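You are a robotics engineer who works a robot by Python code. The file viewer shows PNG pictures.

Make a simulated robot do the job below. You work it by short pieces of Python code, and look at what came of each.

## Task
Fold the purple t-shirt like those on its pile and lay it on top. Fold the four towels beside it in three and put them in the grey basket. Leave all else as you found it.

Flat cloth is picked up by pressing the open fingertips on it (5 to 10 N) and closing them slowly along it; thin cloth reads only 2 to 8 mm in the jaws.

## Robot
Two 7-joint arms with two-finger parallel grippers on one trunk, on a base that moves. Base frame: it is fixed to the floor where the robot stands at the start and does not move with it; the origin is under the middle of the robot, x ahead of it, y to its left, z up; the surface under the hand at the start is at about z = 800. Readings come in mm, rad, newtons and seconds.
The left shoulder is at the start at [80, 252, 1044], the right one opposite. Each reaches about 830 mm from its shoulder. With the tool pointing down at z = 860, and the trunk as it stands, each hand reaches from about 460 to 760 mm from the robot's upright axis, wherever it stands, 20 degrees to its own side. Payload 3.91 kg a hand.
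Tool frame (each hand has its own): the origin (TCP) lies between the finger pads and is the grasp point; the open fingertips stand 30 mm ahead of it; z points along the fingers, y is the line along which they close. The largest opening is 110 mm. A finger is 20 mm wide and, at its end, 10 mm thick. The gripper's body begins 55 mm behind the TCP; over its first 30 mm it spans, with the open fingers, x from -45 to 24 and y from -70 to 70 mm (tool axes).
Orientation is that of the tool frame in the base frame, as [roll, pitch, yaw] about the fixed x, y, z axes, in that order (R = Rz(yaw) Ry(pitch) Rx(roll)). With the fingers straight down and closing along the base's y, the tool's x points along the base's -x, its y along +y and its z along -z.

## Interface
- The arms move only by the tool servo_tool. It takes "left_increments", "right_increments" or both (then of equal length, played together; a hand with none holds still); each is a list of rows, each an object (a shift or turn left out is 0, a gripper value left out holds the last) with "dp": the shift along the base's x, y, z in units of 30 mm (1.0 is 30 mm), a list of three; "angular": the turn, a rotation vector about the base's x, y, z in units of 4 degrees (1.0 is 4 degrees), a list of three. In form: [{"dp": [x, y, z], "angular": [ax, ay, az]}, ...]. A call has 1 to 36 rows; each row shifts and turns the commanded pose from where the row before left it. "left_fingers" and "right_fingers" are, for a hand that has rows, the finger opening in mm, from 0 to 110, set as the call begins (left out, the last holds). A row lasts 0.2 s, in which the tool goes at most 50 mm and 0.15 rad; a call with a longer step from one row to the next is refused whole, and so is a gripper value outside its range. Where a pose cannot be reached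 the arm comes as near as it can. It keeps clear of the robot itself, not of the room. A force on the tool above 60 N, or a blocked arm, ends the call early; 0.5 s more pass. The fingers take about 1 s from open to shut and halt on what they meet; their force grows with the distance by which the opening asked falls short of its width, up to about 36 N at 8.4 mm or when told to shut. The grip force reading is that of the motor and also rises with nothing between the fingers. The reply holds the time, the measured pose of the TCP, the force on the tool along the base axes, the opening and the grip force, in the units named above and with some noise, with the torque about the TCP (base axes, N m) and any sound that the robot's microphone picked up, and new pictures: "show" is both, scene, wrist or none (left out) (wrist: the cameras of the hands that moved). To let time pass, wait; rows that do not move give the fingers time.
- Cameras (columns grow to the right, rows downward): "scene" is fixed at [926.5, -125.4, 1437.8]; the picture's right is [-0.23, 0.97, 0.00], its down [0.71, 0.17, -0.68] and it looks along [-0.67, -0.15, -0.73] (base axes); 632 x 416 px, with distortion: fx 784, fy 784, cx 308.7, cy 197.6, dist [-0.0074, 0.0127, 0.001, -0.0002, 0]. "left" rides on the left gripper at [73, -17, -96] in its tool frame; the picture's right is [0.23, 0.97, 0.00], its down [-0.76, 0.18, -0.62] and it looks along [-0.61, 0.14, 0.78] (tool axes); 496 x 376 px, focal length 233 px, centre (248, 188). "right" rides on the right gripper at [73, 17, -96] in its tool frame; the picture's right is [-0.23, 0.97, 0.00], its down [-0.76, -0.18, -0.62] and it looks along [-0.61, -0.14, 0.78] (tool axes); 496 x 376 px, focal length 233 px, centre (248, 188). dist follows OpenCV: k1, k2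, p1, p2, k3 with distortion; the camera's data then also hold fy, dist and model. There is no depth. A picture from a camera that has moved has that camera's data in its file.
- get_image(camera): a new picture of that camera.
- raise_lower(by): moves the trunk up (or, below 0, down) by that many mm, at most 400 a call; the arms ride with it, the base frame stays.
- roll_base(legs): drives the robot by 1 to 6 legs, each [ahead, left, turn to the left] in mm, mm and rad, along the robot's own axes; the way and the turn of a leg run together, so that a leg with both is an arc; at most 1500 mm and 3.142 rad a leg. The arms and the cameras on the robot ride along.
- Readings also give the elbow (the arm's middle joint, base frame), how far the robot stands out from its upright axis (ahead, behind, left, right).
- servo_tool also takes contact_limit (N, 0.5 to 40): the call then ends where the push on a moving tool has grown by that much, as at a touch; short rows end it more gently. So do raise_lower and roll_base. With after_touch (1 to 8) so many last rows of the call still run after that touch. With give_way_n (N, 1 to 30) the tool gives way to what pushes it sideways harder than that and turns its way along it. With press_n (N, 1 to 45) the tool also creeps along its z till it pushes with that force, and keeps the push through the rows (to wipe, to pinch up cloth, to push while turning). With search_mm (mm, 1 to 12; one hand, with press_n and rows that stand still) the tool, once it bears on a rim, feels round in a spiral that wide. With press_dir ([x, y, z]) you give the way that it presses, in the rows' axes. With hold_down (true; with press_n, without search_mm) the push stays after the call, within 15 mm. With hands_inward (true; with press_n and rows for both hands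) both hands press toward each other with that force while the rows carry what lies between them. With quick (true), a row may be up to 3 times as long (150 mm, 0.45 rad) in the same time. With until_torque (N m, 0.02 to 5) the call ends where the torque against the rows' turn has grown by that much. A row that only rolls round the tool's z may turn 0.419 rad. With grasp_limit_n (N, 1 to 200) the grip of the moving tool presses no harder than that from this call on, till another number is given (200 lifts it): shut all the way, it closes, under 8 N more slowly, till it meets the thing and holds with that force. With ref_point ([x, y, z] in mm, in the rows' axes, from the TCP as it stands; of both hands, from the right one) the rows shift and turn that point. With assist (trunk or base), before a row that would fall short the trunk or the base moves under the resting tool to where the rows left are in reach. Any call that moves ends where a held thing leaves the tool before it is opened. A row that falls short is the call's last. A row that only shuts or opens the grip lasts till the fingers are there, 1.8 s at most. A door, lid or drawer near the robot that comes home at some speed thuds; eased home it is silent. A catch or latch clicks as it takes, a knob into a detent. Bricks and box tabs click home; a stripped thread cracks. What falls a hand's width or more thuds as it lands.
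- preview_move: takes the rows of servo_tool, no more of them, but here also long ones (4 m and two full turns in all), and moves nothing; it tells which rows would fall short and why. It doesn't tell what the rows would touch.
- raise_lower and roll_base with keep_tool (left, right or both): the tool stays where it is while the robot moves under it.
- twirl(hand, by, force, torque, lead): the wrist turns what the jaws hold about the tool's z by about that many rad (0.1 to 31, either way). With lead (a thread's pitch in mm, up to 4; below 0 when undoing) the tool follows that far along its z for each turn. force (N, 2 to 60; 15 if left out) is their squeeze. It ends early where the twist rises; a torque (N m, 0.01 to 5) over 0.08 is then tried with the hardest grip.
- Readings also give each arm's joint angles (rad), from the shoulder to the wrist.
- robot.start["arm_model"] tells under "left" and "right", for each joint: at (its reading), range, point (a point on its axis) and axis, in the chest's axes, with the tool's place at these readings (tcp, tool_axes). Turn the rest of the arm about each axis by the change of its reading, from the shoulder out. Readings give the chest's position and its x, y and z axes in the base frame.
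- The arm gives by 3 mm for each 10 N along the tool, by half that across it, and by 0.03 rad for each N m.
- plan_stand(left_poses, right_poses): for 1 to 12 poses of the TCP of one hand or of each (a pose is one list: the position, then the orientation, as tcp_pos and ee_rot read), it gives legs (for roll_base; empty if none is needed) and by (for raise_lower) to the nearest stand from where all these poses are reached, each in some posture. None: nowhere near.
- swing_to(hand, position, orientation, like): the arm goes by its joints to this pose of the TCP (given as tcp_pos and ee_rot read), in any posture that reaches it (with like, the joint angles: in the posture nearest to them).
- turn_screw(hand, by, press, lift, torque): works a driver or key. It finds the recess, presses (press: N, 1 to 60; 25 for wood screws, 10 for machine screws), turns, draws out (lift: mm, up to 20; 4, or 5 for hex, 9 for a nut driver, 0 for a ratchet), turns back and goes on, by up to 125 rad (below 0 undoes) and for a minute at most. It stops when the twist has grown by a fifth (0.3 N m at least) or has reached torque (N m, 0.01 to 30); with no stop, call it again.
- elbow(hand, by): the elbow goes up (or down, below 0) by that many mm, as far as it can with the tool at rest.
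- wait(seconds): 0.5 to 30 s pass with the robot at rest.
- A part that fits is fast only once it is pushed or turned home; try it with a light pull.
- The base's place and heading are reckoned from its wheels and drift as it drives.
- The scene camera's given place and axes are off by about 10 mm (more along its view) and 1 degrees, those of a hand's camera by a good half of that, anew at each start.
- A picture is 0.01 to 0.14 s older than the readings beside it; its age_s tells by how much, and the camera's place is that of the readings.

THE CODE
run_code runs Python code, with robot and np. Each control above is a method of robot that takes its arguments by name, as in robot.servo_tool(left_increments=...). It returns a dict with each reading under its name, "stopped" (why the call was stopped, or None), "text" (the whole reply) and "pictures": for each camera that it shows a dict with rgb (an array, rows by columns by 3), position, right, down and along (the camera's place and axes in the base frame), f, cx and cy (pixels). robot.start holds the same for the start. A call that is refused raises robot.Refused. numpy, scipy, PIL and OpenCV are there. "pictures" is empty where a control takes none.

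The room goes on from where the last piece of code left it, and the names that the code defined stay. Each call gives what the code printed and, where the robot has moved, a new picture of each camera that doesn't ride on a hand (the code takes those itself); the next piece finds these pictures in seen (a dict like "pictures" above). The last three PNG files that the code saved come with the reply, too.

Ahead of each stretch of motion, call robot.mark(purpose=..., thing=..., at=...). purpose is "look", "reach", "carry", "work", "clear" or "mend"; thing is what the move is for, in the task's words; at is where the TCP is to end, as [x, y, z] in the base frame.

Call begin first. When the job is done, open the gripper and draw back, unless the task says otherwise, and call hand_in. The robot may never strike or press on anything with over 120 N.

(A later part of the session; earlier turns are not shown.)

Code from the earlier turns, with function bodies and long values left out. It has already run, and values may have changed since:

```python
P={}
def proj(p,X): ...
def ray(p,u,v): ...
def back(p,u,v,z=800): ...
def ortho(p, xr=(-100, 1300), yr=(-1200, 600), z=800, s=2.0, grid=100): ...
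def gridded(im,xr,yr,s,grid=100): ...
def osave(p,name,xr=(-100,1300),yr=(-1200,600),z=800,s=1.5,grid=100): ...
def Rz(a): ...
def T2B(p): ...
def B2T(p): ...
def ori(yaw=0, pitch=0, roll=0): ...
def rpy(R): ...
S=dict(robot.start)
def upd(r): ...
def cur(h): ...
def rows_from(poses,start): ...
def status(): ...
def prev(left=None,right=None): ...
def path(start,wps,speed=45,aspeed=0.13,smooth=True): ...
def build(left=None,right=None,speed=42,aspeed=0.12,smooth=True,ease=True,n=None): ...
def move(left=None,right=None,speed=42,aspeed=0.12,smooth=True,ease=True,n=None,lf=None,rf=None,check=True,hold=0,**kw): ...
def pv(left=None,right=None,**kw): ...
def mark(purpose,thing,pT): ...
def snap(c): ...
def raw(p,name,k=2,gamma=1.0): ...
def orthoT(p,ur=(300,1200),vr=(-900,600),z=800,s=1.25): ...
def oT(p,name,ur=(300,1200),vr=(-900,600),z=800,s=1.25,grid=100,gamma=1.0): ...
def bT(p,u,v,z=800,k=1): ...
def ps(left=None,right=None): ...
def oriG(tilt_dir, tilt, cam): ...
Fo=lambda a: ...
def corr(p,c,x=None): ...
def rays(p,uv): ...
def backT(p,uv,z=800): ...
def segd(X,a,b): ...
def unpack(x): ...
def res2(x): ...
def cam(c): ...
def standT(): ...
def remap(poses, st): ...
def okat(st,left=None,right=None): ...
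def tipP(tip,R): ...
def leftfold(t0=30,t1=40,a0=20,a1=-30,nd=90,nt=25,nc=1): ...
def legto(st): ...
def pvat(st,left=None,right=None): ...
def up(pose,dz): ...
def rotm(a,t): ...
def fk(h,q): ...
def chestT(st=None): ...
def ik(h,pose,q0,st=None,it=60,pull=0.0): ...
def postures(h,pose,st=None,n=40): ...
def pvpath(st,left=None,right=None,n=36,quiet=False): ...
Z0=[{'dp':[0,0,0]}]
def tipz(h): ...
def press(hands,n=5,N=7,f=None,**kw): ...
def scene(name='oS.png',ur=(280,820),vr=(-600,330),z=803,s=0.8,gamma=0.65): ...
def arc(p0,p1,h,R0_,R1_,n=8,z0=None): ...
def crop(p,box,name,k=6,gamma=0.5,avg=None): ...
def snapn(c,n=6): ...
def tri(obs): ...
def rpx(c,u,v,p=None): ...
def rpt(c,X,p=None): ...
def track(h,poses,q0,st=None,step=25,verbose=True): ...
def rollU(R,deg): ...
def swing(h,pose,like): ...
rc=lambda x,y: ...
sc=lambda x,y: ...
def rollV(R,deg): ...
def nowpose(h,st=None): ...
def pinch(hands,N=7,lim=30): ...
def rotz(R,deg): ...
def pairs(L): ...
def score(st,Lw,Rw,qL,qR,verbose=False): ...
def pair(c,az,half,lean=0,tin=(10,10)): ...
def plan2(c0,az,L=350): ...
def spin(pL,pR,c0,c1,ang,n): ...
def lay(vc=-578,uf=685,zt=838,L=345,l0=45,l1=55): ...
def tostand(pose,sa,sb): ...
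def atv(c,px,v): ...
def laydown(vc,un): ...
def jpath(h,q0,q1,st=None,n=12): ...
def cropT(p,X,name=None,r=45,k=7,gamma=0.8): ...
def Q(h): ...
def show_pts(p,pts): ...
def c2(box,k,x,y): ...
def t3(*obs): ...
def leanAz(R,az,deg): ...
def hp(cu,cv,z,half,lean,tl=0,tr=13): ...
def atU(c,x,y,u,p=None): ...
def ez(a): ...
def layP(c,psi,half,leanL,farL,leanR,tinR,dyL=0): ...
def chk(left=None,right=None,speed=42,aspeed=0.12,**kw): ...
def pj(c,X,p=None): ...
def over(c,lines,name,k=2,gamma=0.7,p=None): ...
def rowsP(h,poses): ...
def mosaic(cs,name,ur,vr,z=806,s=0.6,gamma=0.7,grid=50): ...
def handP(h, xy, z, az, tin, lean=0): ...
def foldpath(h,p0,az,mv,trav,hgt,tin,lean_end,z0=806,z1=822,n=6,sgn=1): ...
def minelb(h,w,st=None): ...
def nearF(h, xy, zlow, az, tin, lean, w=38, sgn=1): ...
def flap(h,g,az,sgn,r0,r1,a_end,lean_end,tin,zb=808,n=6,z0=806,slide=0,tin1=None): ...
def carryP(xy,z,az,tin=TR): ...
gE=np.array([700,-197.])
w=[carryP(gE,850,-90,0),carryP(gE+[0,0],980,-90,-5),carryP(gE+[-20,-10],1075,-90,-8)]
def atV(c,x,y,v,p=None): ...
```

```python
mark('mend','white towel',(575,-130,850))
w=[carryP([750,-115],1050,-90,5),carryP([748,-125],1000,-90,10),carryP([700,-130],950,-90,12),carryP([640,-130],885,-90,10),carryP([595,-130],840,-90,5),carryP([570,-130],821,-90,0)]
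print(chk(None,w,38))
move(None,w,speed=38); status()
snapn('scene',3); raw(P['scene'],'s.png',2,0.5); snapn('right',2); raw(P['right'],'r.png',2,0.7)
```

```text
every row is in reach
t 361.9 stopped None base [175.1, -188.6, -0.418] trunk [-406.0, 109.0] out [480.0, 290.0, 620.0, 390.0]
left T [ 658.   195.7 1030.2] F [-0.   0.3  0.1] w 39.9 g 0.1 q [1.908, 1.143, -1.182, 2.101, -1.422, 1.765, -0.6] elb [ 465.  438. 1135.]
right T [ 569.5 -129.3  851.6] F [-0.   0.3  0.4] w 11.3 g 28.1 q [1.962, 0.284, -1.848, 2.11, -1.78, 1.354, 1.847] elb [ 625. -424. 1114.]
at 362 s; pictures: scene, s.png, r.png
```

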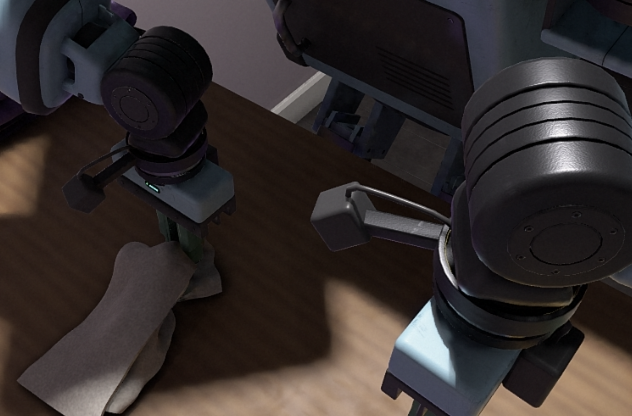

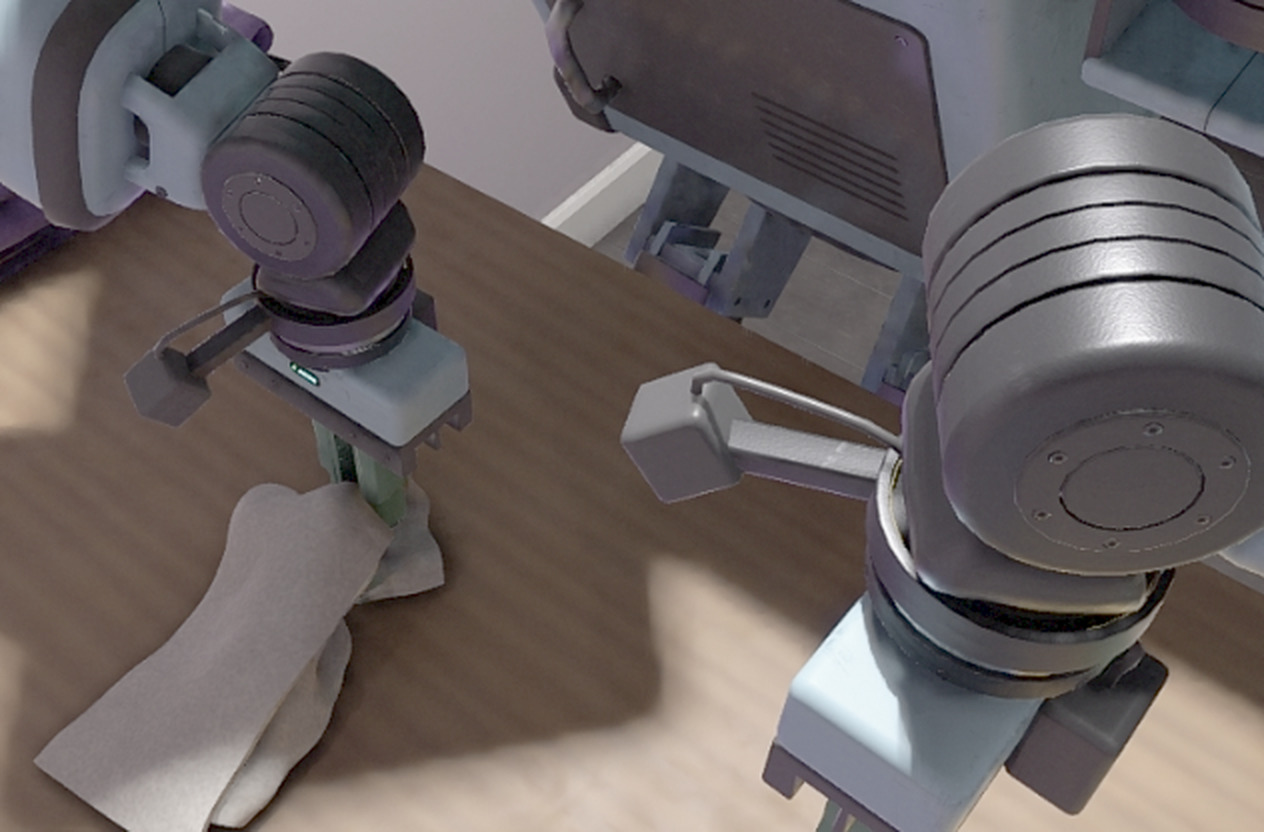

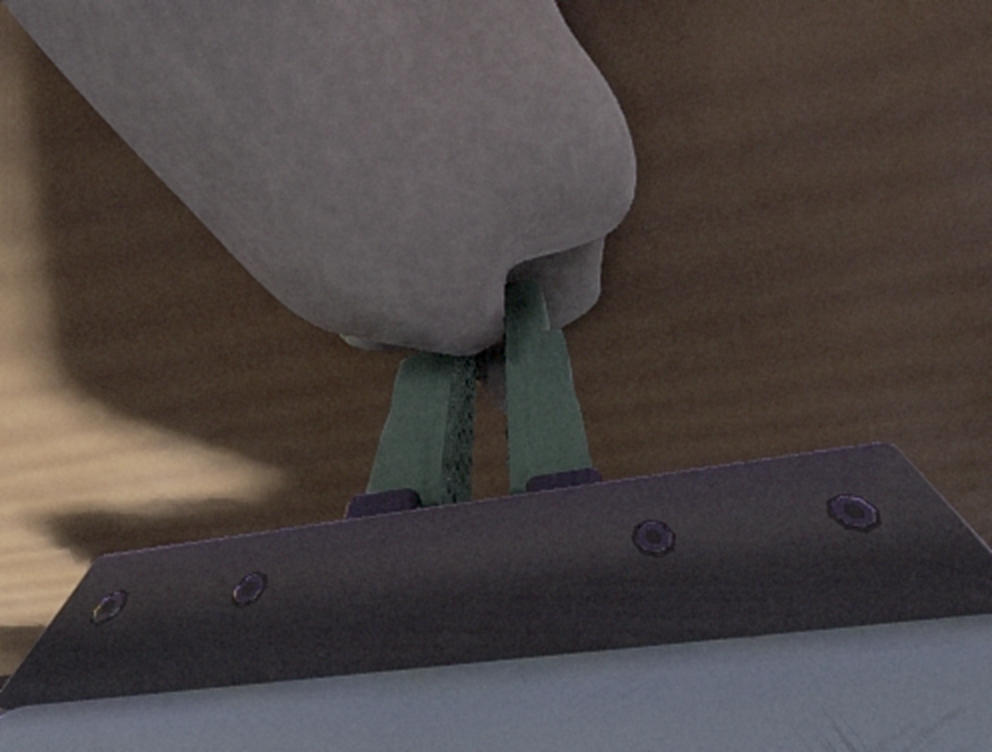

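```python
mark('clear','white towel',(590,-200,950))
upd(robot.servo_tool(right_increments=Z0*2,right_fingers=60))
w=[carryP([560,-130],875,-90,0),carryP([585,-175],940,-75,5)]
move(None,w,speed=32); status()
snapn('scene',4); raw(P['scene'],'s.png',2,0.5); snapn('right',3); raw(P['right'],'r.png',2,0.7)
oT(cam('scene'),'o.png',ur=(500,820),vr=(-260,0),z=825,s=0.33,grid=20,gamma=0.5)
```

```text
t 368.9 stopped None base [175.1, -188.6, -0.418] trunk [-406.0, 109.0] out [480.0, 290.0, 620.0, 440.0]
left T [ 658.   195.9 1030. ] F [-0.   0.3  0.2] w 39.9 g 0.1 q [1.908, 1.143, -1.18, 2.101, -1.421, 1.766, -0.599] elb [ 465.  438. 1135.]
right T [ 582.6 -176.   969.4] F [-0.4  0.4  0.2] w 60.3 g 0.1 q [2.178, 0.483, -1.658, 2.288, -1.573, 1.464, 1.541] elb [ 603. -486. 1187.]
at 369 s; pictures: scene, s.png, r.png, o.png
```

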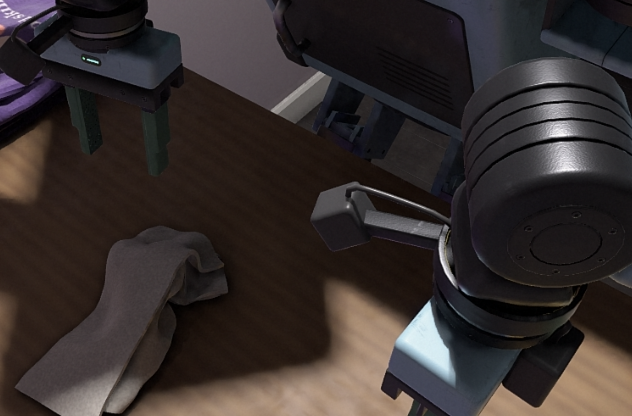

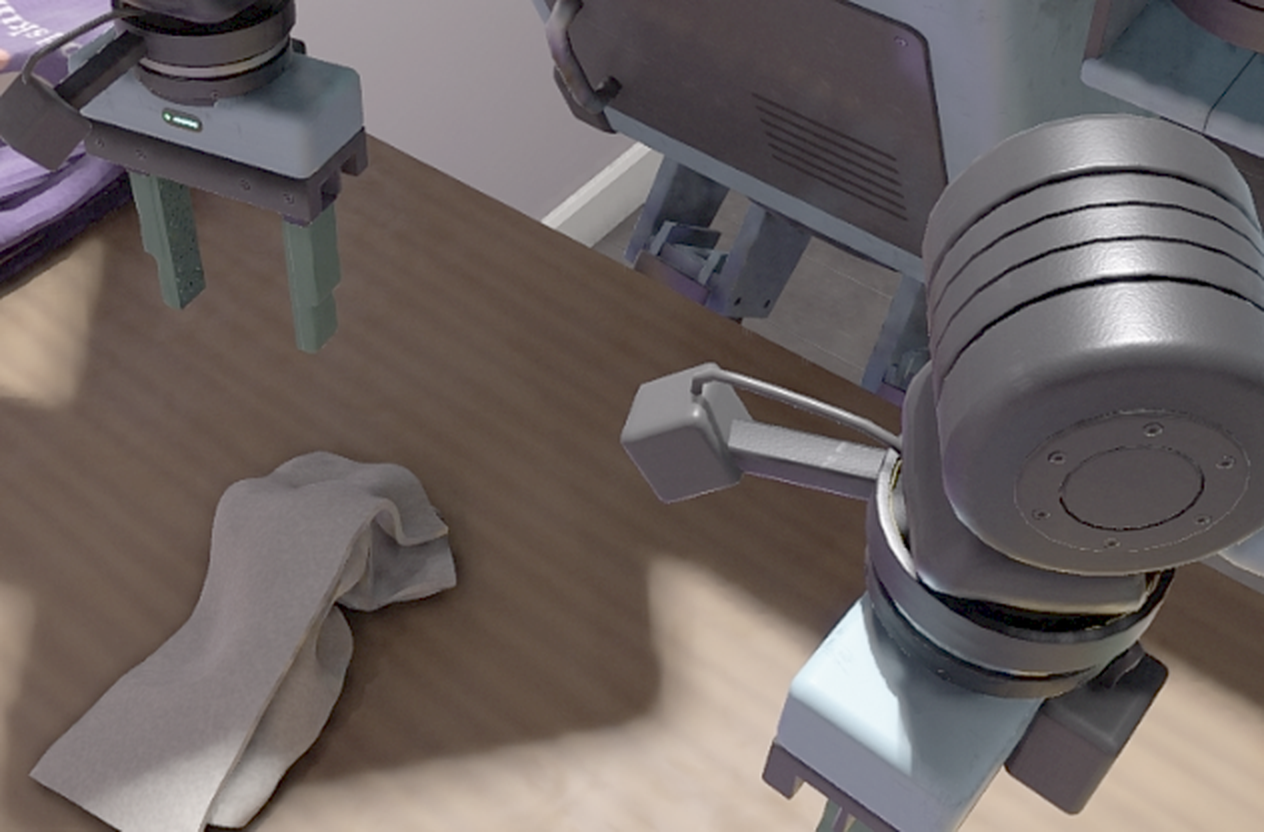

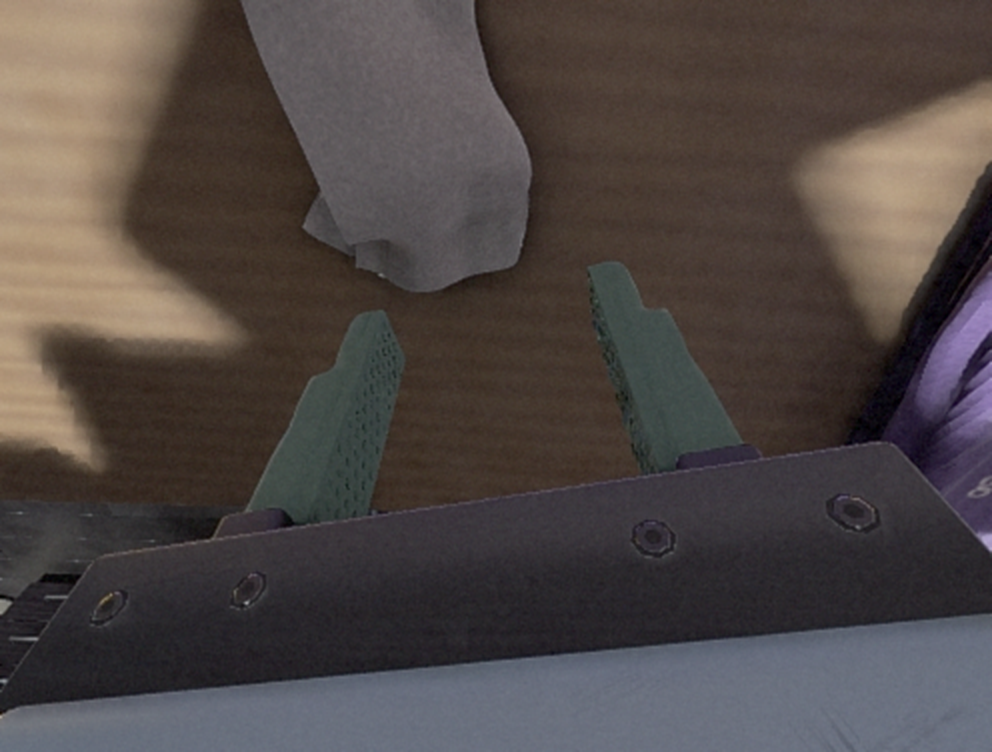

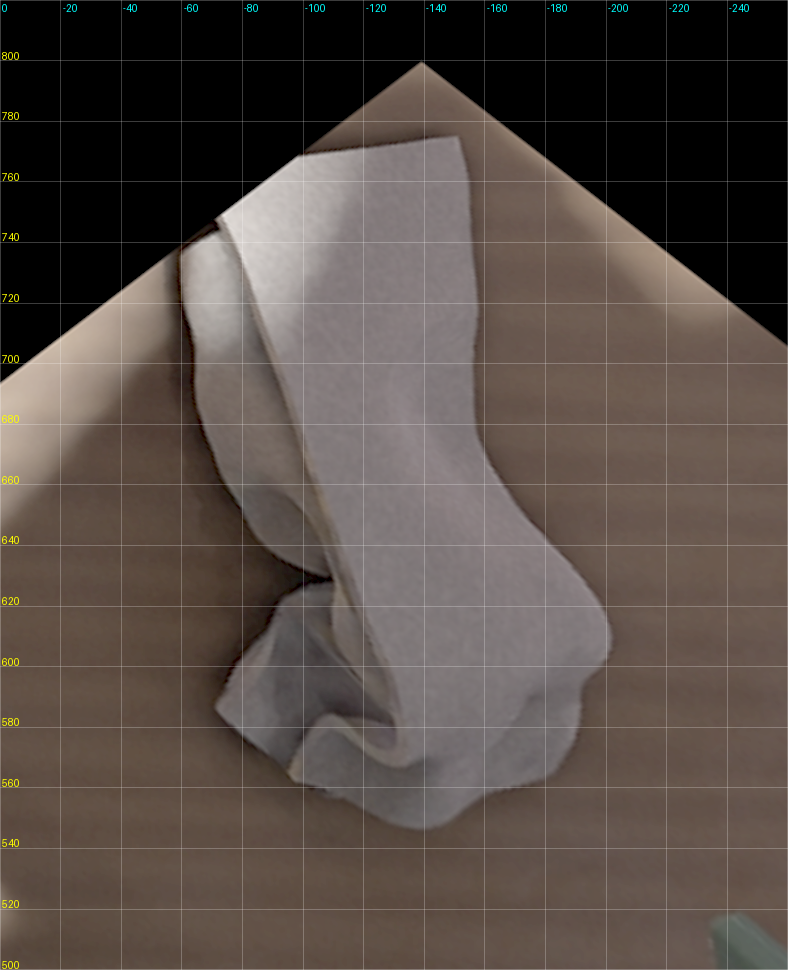

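```python
aA=-76
wl=[handP('left',[720,80],940,-45,3,25),handP('left',[752,-15],868,aA,0,48)]
wr=[handP('right',[590,-260],980,-40,8),handP('right',[600,-300],1000,0,15)]
track('left',[nowpose('left')]+wl+[handP('left',[760,-90],823,aA,0,50)],Q('left'))
print(chk(wl,wr,40,0.14),minelb('right',wr))
```

```text
[ 1.91  1.14 -1.18  2.1  -1.42  1.77 -0.6 ] err 0 elb [ 464.  438. 1135.] wr [ 657.  212. 1219.]
  [ 1.72  1.   -1.22  2.13 -1.75  1.3  -1.26] err 0 elb [ 499.  411. 1092.] wr [ 663.  154. 1139.]
  [ 1.46  0.85 -1.23  1.86 -1.56  0.82 -2.1 ] err 0 elb [ 511.  377. 1022.] wr [ 712.  144. 1015.]
  [ 1.42  0.64 -1.29  1.73 -1.71  0.72 -2.03] err 0 elb [538. 323. 988.] wr [719.  74. 964.]
every row is in reach (np.float64(-638.0), np.float64(-486.0), np.float64(0.0))
at 369 s; pictures: scene
```

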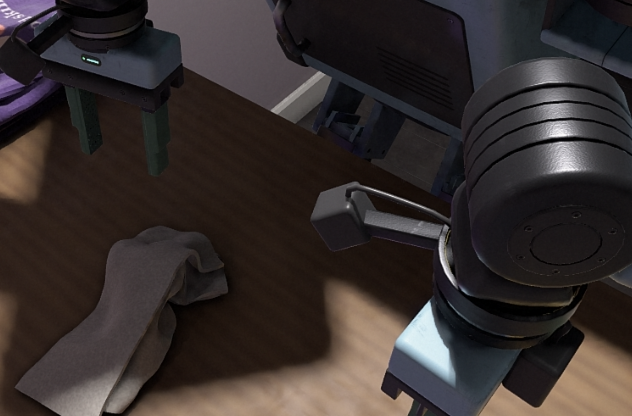

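```python
mark('mend','white towel',(755,-70,843))
move(wl,wr,speed=40,aspeed=0.14,lf=44,rf=100); status()
snapn('left',4); raw(P['left'],'l.png',2.4,0.7); snapn('right',3); raw(P['right'],'r.png',2,0.7); CW=cam('left')
```

```text
t 372.0 stopped None base [175.1, -188.6, -0.418] trunk [-406.0, 109.0] out [540.0, 290.0, 560.0, 600.0]
left T [746.4   6.3 888.7] F [-0.4  0.4  0.3] w 44.0 g 0.1 q [1.463, 0.848, -1.218, 1.866, -1.569, 0.822, -2.091] elb [ 510.  378. 1020.]
right T [ 599.5 -308.5 1029.4] F [-0.4  0.2  0. ] w 100.4 g 0.0 q [2.182, 1.087, -1.478, 2.328, -1.279, 1.435, -0.319] elb [ 477. -639. 1172.]
at 372 s; pictures: scene, l.png, r.png
```

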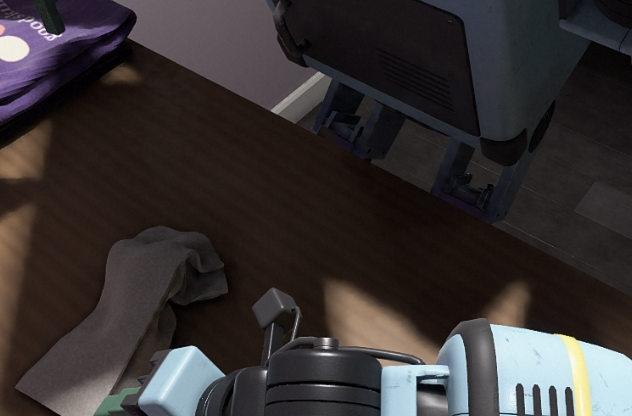

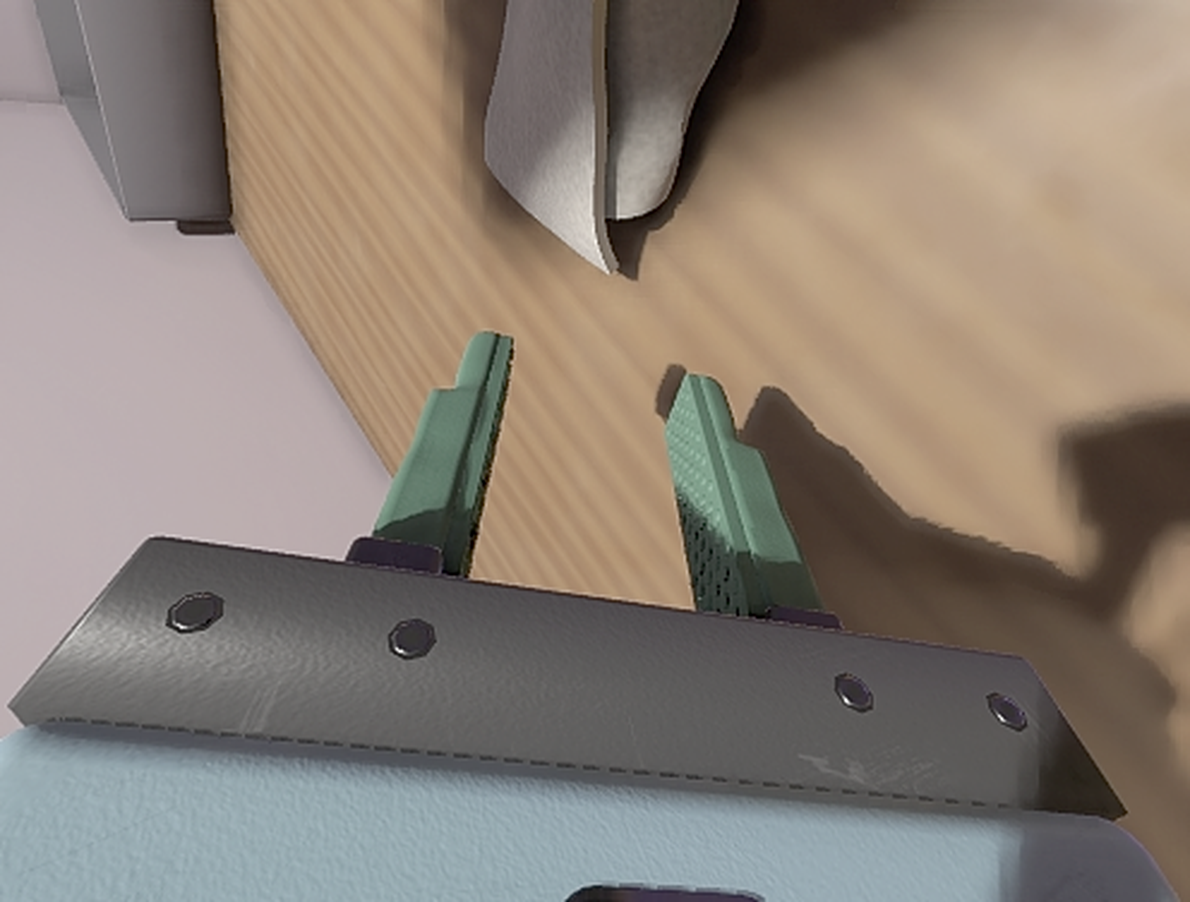

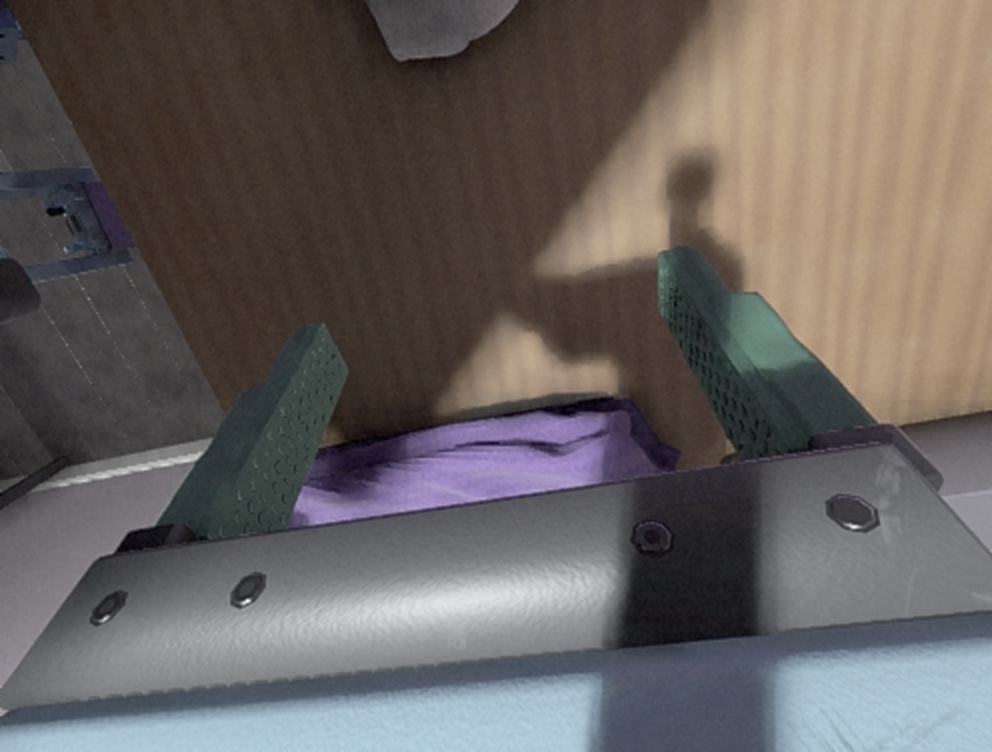

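```python
def edge_tri(cA,pxA,cB,pxB1,pxB2,pA=None,pB=None):
    o,d=rpx(cA,*pxA,p=pA); o2,d1=rpx(cB,*pxB1,p=pB); _,d2=rpx(cB,*pxB2,p=pB); n=np.cross(d1,d2)
    return (o+d*((o2-o)@n)/(d@n)).round(1)
for px in [(613,273),(603,240),(598,200),(596,130),(596,30)]:
    print(px,edge_tri('left',(px[0]/2.4,px[1]/2.4),'scene',(203/2,831/2),(250/2,740/2)))
print('fold end',tri([rpx('left',486/2.4,160/2.4),rpx('scene',30/2,775/2)]))
print('inner end',tri([rpx('left',655/2.4,212/2.4),rpx('scene',243/2,825/2)]))
for z in (805,812,820): print(z,bT(CW,613,273,z,2.4).round(0),bT(CW,618,219,z,2.4).round(0))
crop(P['left'],(195,30,310,130),'a.png',k=9,gamma=0.7)
```

```text
(613, 273) [760.3 -66.5 812.6]
(603, 240) [745.1 -66.  826.7]
(598, 200) [731.3 -67.4 835.3]
(596, 130) [712.3 -71.  843.4]
(596, 30) [690.9 -75.7 851. ]
fold end (array([ 766. , -152.1,  815.7]), [1.8, 1.8])
inner end (array([727.4, -56.9, 822.5]), [1.6, 1.6])
805 [765. -72. 805.] [748. -81. 805.]
812 [761. -67. 812.] [744. -76. 812.]
820 [755. -61. 820.] [739. -69. 820.]
at 372 s; pictures: a.png
```

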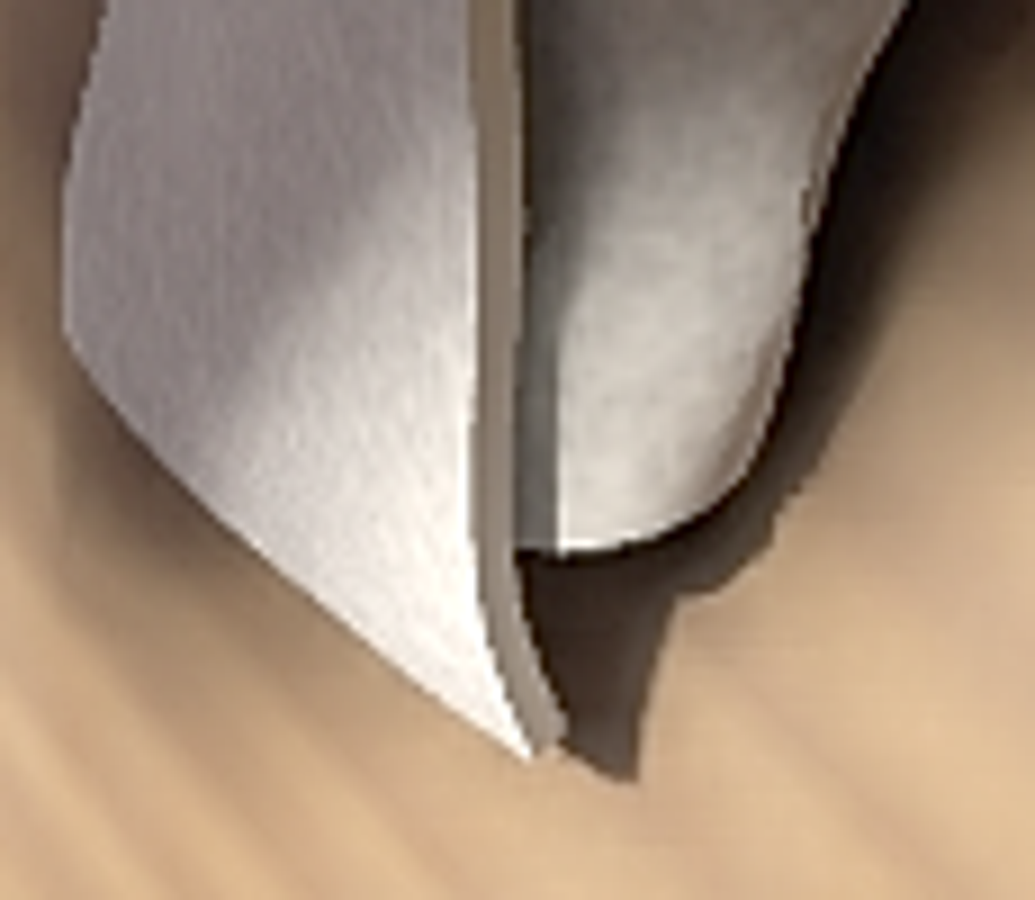

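```python
aA=-88
wl=[handP('left',[747,-48],836,aA,0,52),handP('left',[747.5,-64],829,aA,0,52),handP('left',[748.5,-95],829,aA,0,52)]
move(wl,None,speed=16); status()
snapn('left',3); raw(P['left'],'l.png',2.4,0.7)
```

```text
t 374.0 stopped None base [175.1, -188.6, -0.418] trunk [-406.0, 109.0] out [560.0, 290.0, 500.0, 600.0]
left T [748.  -70.3 848.2] F [0.2 3.9 3.6] w 43.8 g 0.2 q [1.414, 0.607, -1.232, 1.639, -1.454, 0.853, -2.395] elb [543. 313. 982.]
right T [ 599.5 -308.  1029.1] F [-0.5  0.3  0.1] w 100.4 g 0.0 q [2.18, 1.086, -1.48, 2.328, -1.281, 1.435, -0.316] elb [ 478. -638. 1172.]
at 374 s; pictures: scene, l.png
```

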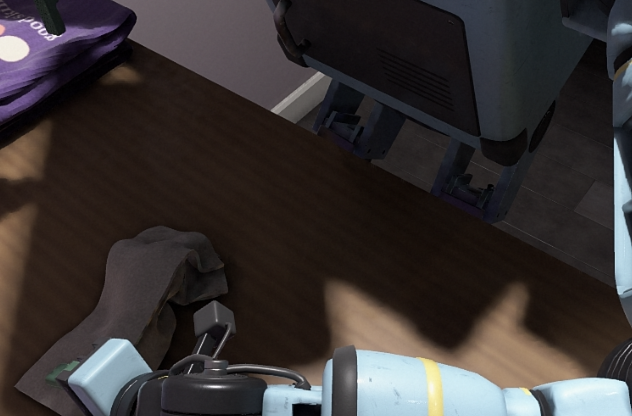

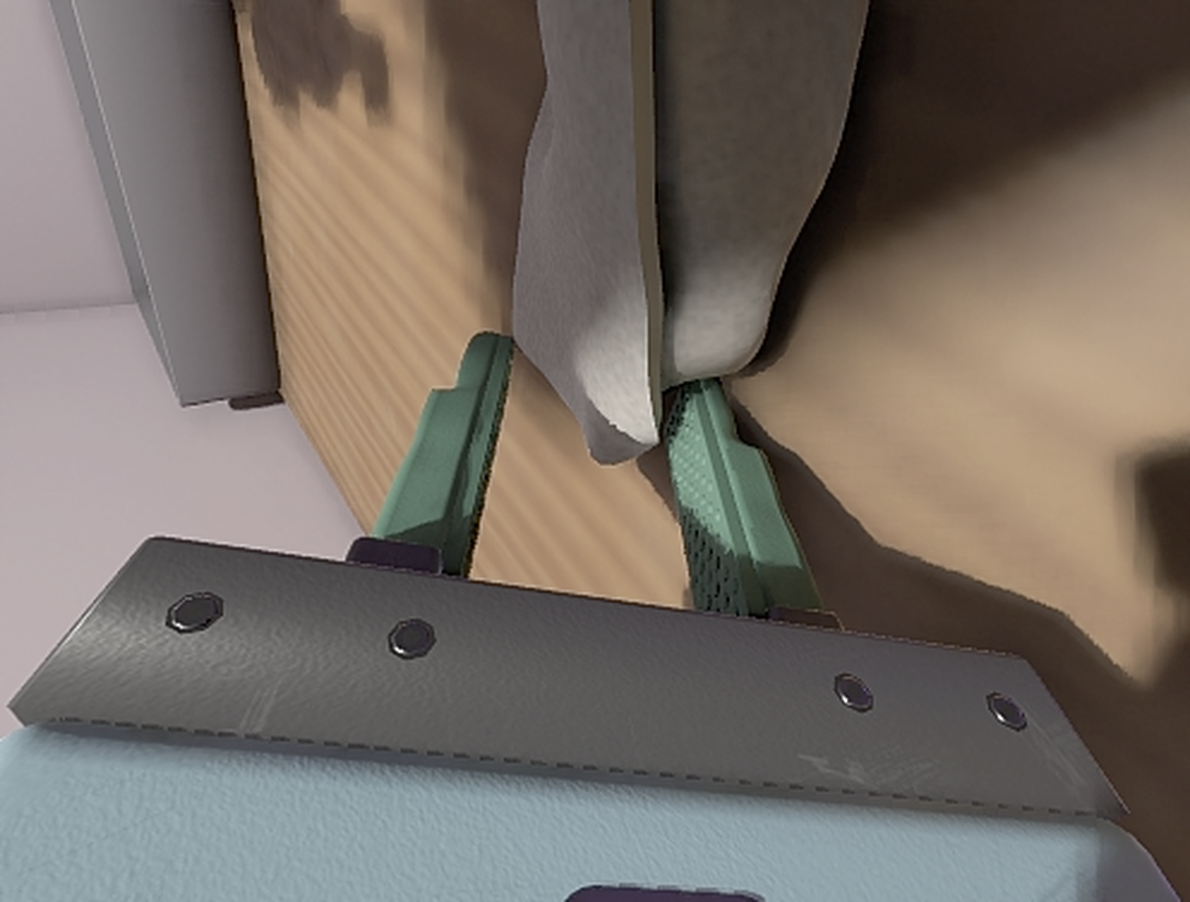

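```python
move([handP('left',[751,-96],831,aA,0,52)],None,n=1,hold=4,lf=0,check=False,grasp_limit_n=30); status()
snapn('left',2); raw(P['left'],'l0.png',2,0.7)
```

```text
t 375.3 stopped None base [175.1, -188.6, -0.418] trunk [-406.0, 109.0] out [560.0, 290.0, 490.0, 600.0]
left T [750.5 -73.6 847.6] F [0.  0.2 0.5] w 6.3 g 24.9 q [1.41, 0.597, -1.227, 1.625, -1.445, 0.85, -2.41] elb [544. 310. 981.]
right T [ 599.8 -308.3 1029.1] F [-0.6  0.5  0.3] w 100.4 g 0.0 q [2.18, 1.087, -1.48, 2.328, -1.281, 1.435, -0.316] elb [ 478. -639. 1172.]
at 375 s; pictures: scene, l0.png
```

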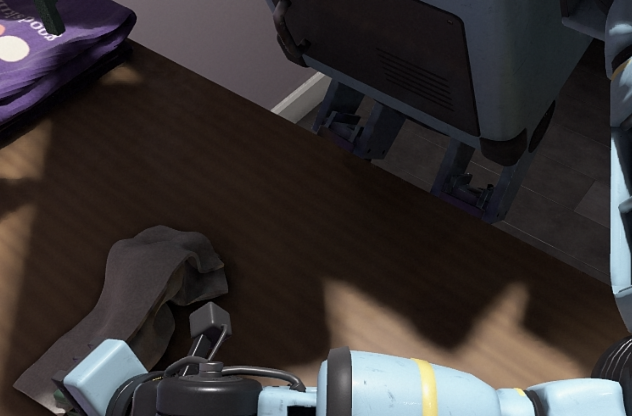

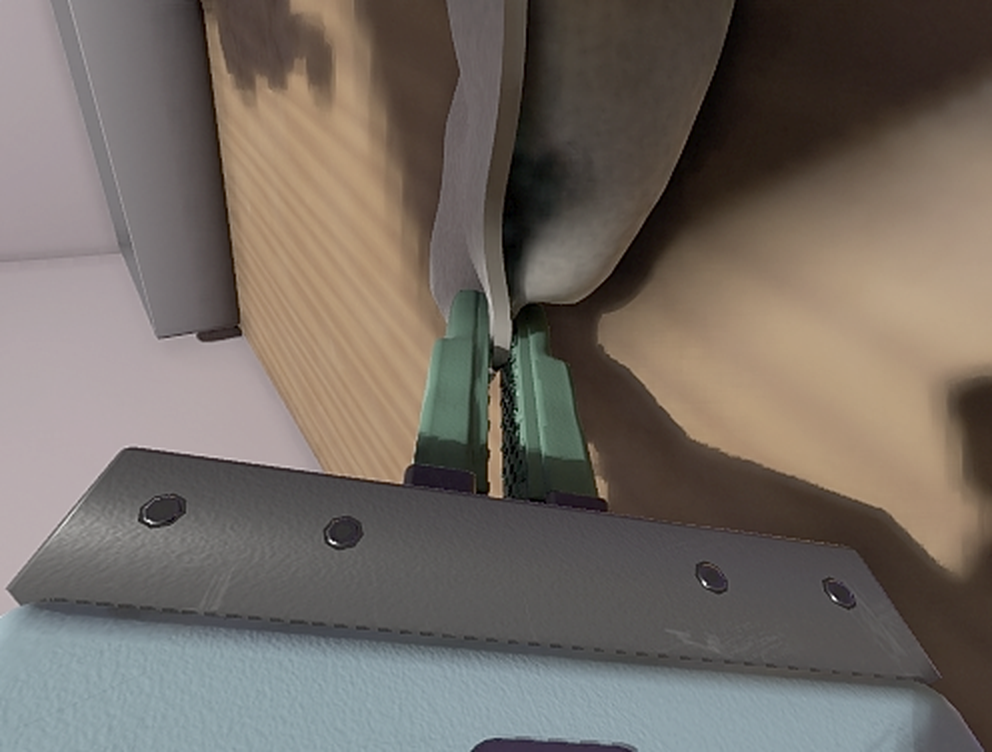

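```python
wl=[handP('left',[745,-85],880,-80,0,45),handP('left',[715,-60],1040,-45,0,32),handP('left',[690,-20],1210,0,0,25)]
mark('mend','white towel',wl[-1][0])
print(chk(wl,None,36))
move(wl,None,speed=36); status()
upd(robot.wait(seconds=0.5))
snapn('scene',2); raw(P['scene'],'s.png',2,0.5); snapn('left',2); raw(P['left'],'l.png',2,0.7); snapn('right',2); raw(P['right'],'r.png',2,0.7)
```

```text
every row is in reach
t 378.8 stopped None base [175.1, -188.6, -0.418] trunk [-406.0, 109.0] out [470.0, 290.0, 440.0, 600.0]
left T [ 676.7  -20.  1237.8] F [ 0.   0.2 -0.4] w 5.9 g 34.3 q [2.583, 0.469, -1.356, 1.855, -1.391, 1.796, -0.15] elb [ 561.  270. 1312.]
right T [ 600.  -308.2 1029.2] F [-0.4  0.5  0. ] w 100.4 g 0.0 q [2.176, 1.086, -1.482, 2.328, -1.285, 1.433, -0.318] elb [ 477. -638. 1172.]
at 380 s; pictures: scene, s.png, l.png, r.png
```

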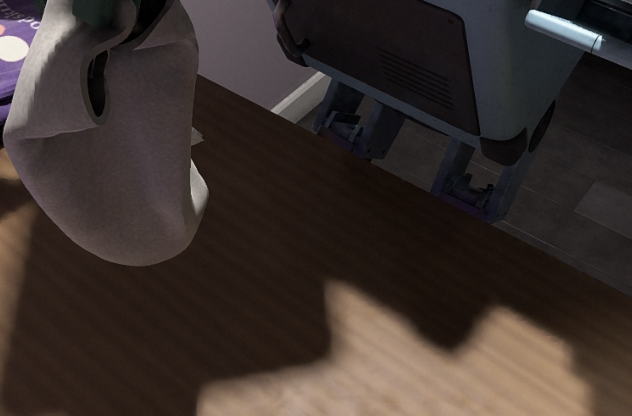

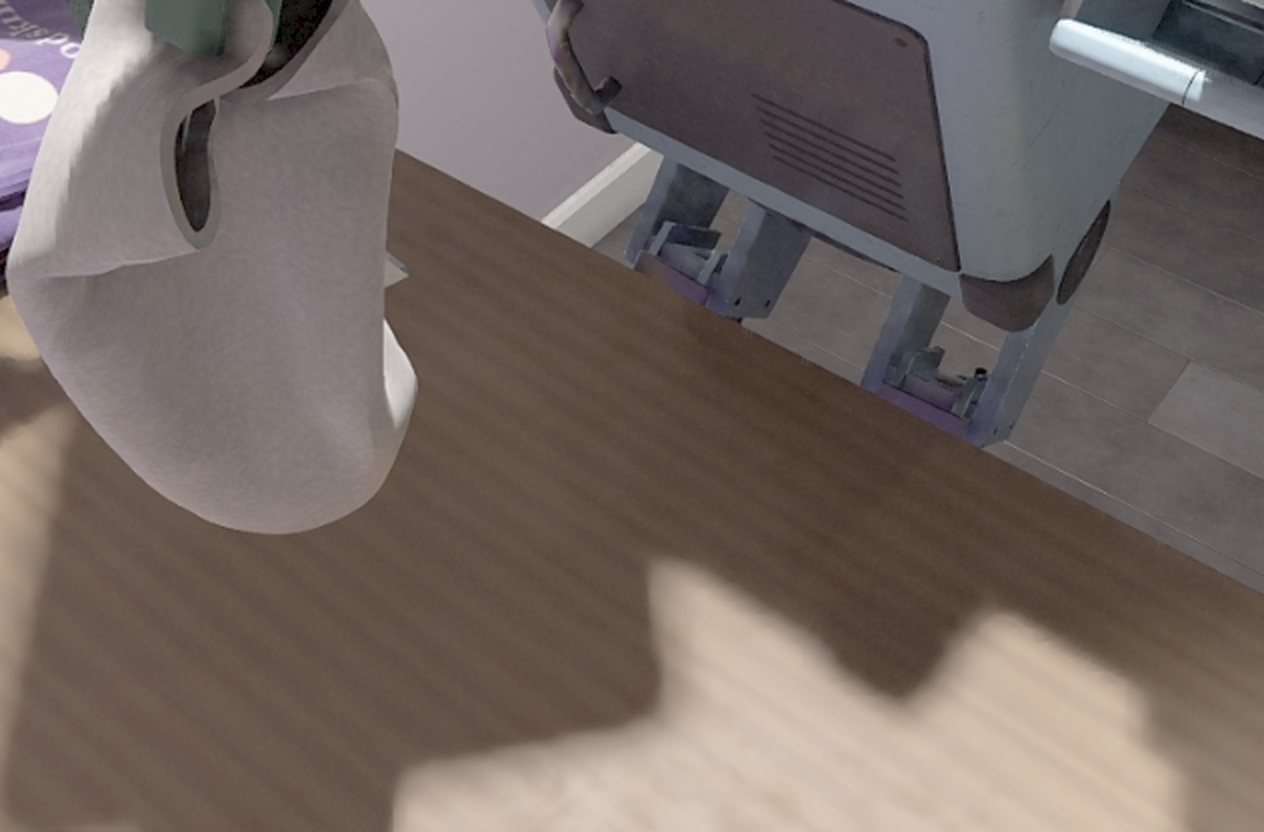

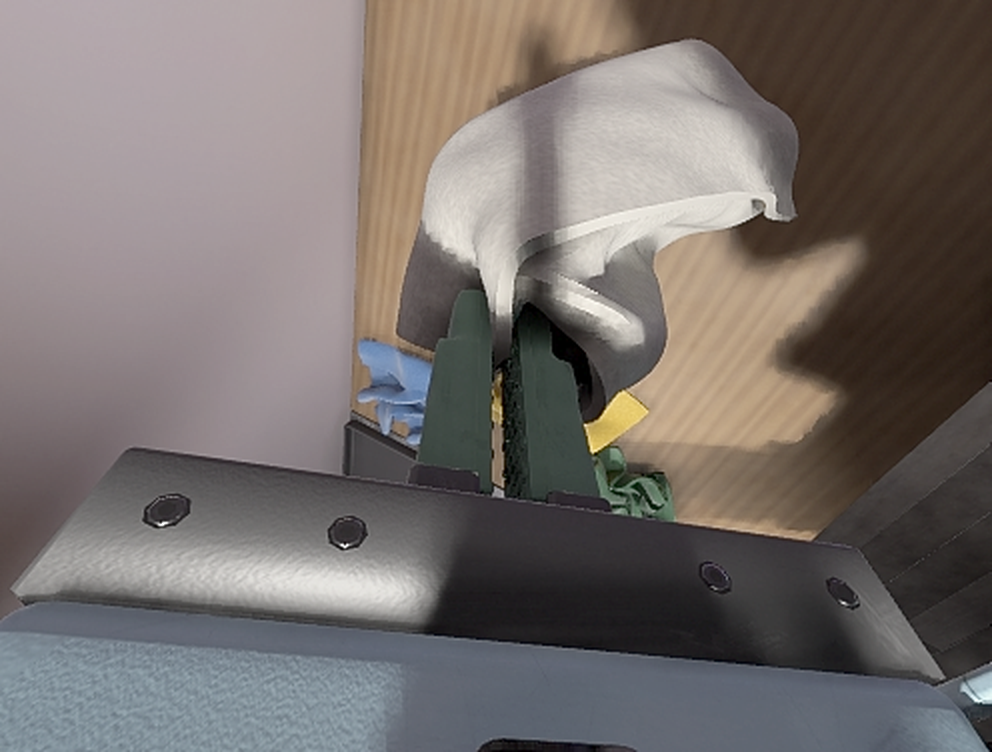

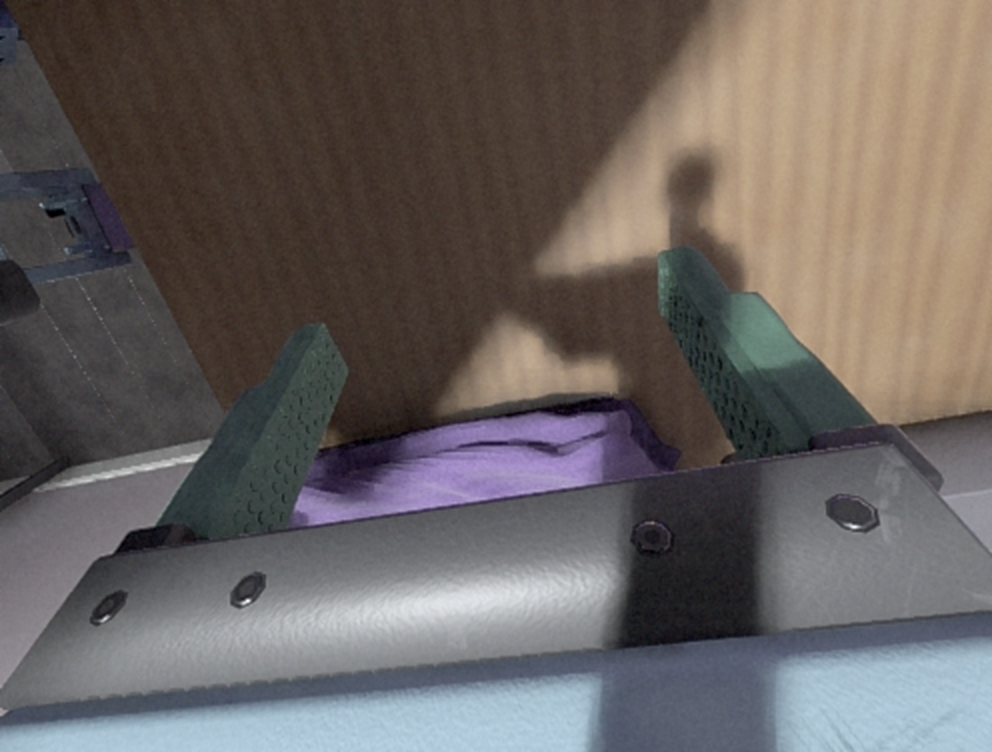

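```python
snapn('scene',3); snapn('left',3)
crop(P['scene'],(150,90,250,230),'a.png',k=7,gamma=0.6); crop(P['left'],(300,40,430,150),'b.png',k=8,gamma=0.8)
print(tri([rpx('scene',408/2,272/2),rpx('left',795/2,218/2)]), tipz('left'))
```

```text
(array([ 599.1,  -52. , 1051.8]), [1.2, 1.2]) [ 689.72610043  -20.31153871 1210.42682161]
at 380 s; pictures: a.png, b.png
```

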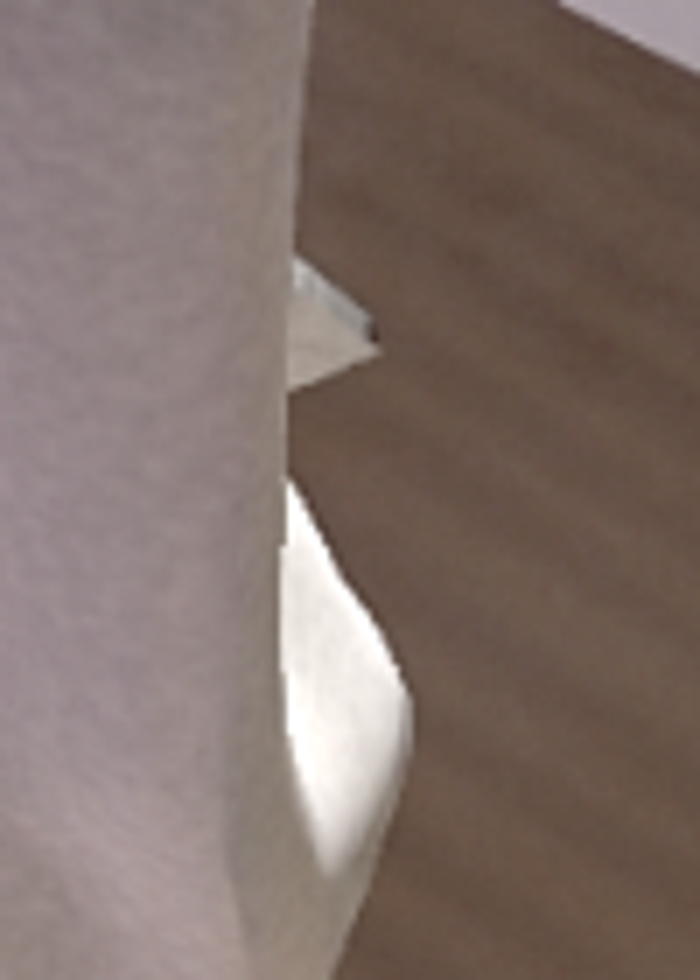

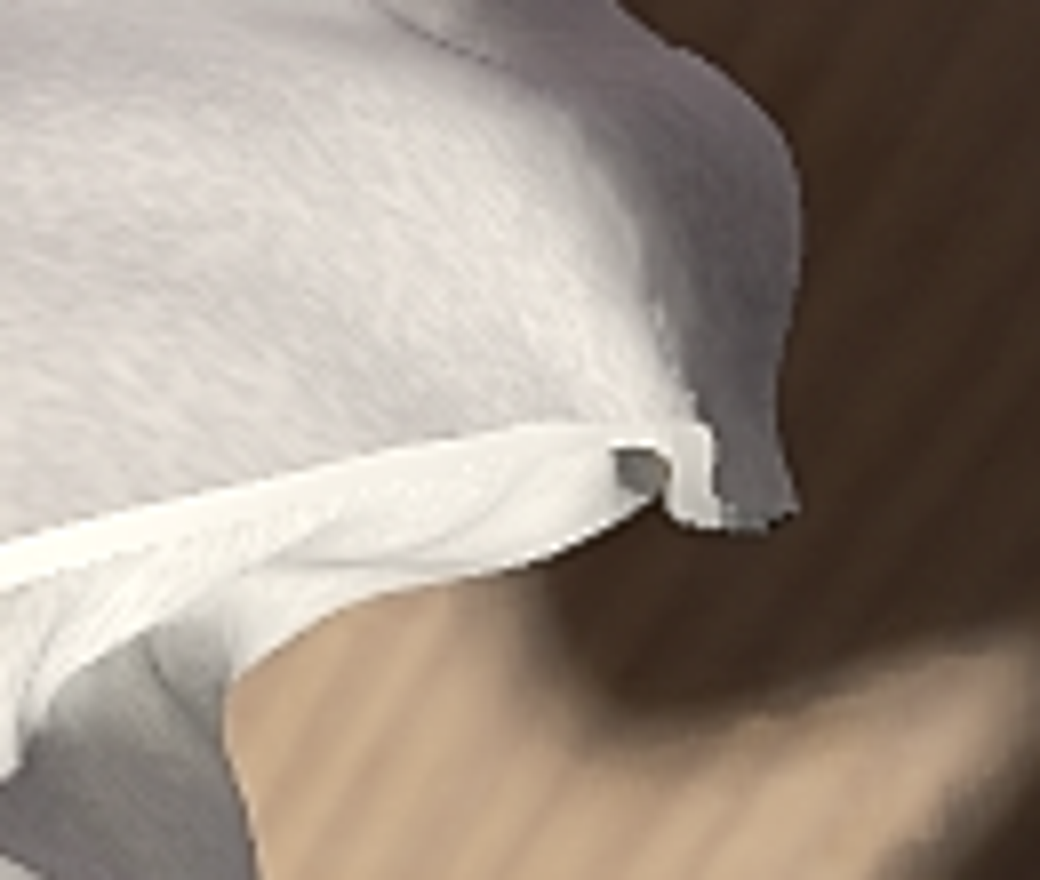

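```python
st=(115,-80,0)
def hangL(xy,z,yaw,lean=15,laz=0): return tipP(np.r_[xy,z],leanAz(ori(90+yaw),laz,lean))
wl=[hangL([600,5],1180,70,15,10),hangL([620,10],1150,145,8,30)]
track('left',[nowpose('left',st)]+wl,Q('left'),st)
Bp=np.array([713,-16,990.]); Rg=oriG(55,65,1); zg=B2T(Rg[:,2])
wr=[tipP((560,-230,990),oriG(75,40,1)),tipP(Bp-90*zg,Rg),tipP(Bp+20*zg,Rg)]
track('right',[nowpose('right',st)]+wr,Q('right'),st)
pvpath(st,wl+wl[-1:],wr);
```

```text
[ 2.58  0.47 -1.35  1.86 -1.39  1.8  -0.15] err 0 elb [ 438.  296. 1311.] wr [ 475.    6. 1410.]
  [ 2.57  0.41 -1.49  1.66 -1.31  1.78  0.92] err 0 elb [ 448.  276. 1308.] wr [ 544.   -5. 1393.]
  [ 2.58  0.36 -1.65  1.52 -1.2   1.73  2.11] err 0 elb [ 452.  263. 1310.] wr [ 594.   -5. 1368.]
  [ 2.18  1.09 -1.48  2.33 -1.28  1.43 -0.32] err 0 elb [ 361. -613. 1172.] wr [ 481. -332. 1212.]
  [ 1.99  1.13 -1.47  2.2  -1.36  0.96 -0.29] err 0 elb [ 350. -621. 1139.] wr [ 523. -367. 1158.]
  [ 1.84  0.74 -1.42  2.06 -2.24  0.62  0.62] err 0 elb [ 444. -534. 1098.] wr [ 552. -246. 1121.]
  [ 1.79  0.44 -1.46  1.71 -2.32  0.55  0.59] err 0 elb [ 486. -448. 1071.] wr [ 609. -165. 1074.]
left wp rows [17 35 36]
right wp rows [13 28 36]
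every row is in reach
at 380 s; pictures: scene
```

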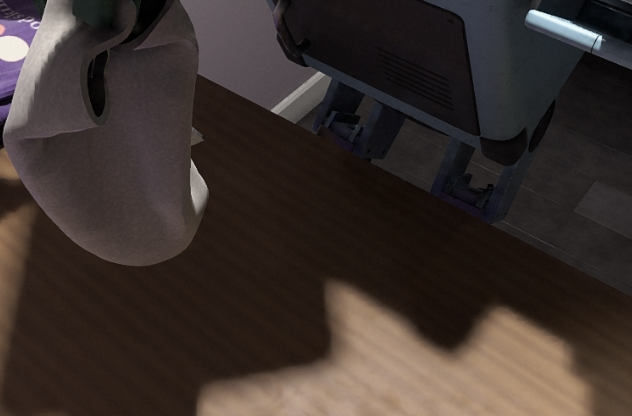

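```python
mark('mend','white towel',Bp)
upd(robot.roll_base(legs=[legto(st)])); print(S['stopped'],standT())
wr=[tipP((540,-240,995),oriG(78,35,1)),tipP(Bp-130*zg+[15,-10,-25],Rg)]
move(wl,wr,speed=40,aspeed=0.13,rf=60); status()
upd(robot.wait(seconds=1.0))
snapn('scene',2); raw(P['scene'],'s.png',2,0.5); snapn('left',2); raw(P['left'],'l.png',2,0.7); snapn('right',2); raw(P['right'],'r.png',2,0.7)
```

```text
None (np.float64(116.16685748678914), np.float64(-79.57883651853689), np.float64(0.008730399636250337))
t 387.0 stopped None base [74.6, -119.2, -0.41] trunk [-406.0, 109.0] out [580.0, 290.0, 410.0, 550.0]
left T [ 615.8    8.5 1179.6] F [ 0.1  0.1 -0.5] w 5.7 g 33.1 q [2.576, 0.37, -1.641, 1.527, -1.206, 1.737, 2.117] elb [ 453.  263. 1308.]
right T [ 643.8 -144.6 1033.1] F [-0.4 -0.2 -0.5] w 59.6 g 0.0 q [1.813, 0.857, -1.412, 2.101, -2.161, 0.564, 0.518] elb [ 415. -566. 1096.]
at 389 s; pictures: scene, s.png, l.png, r.png
```

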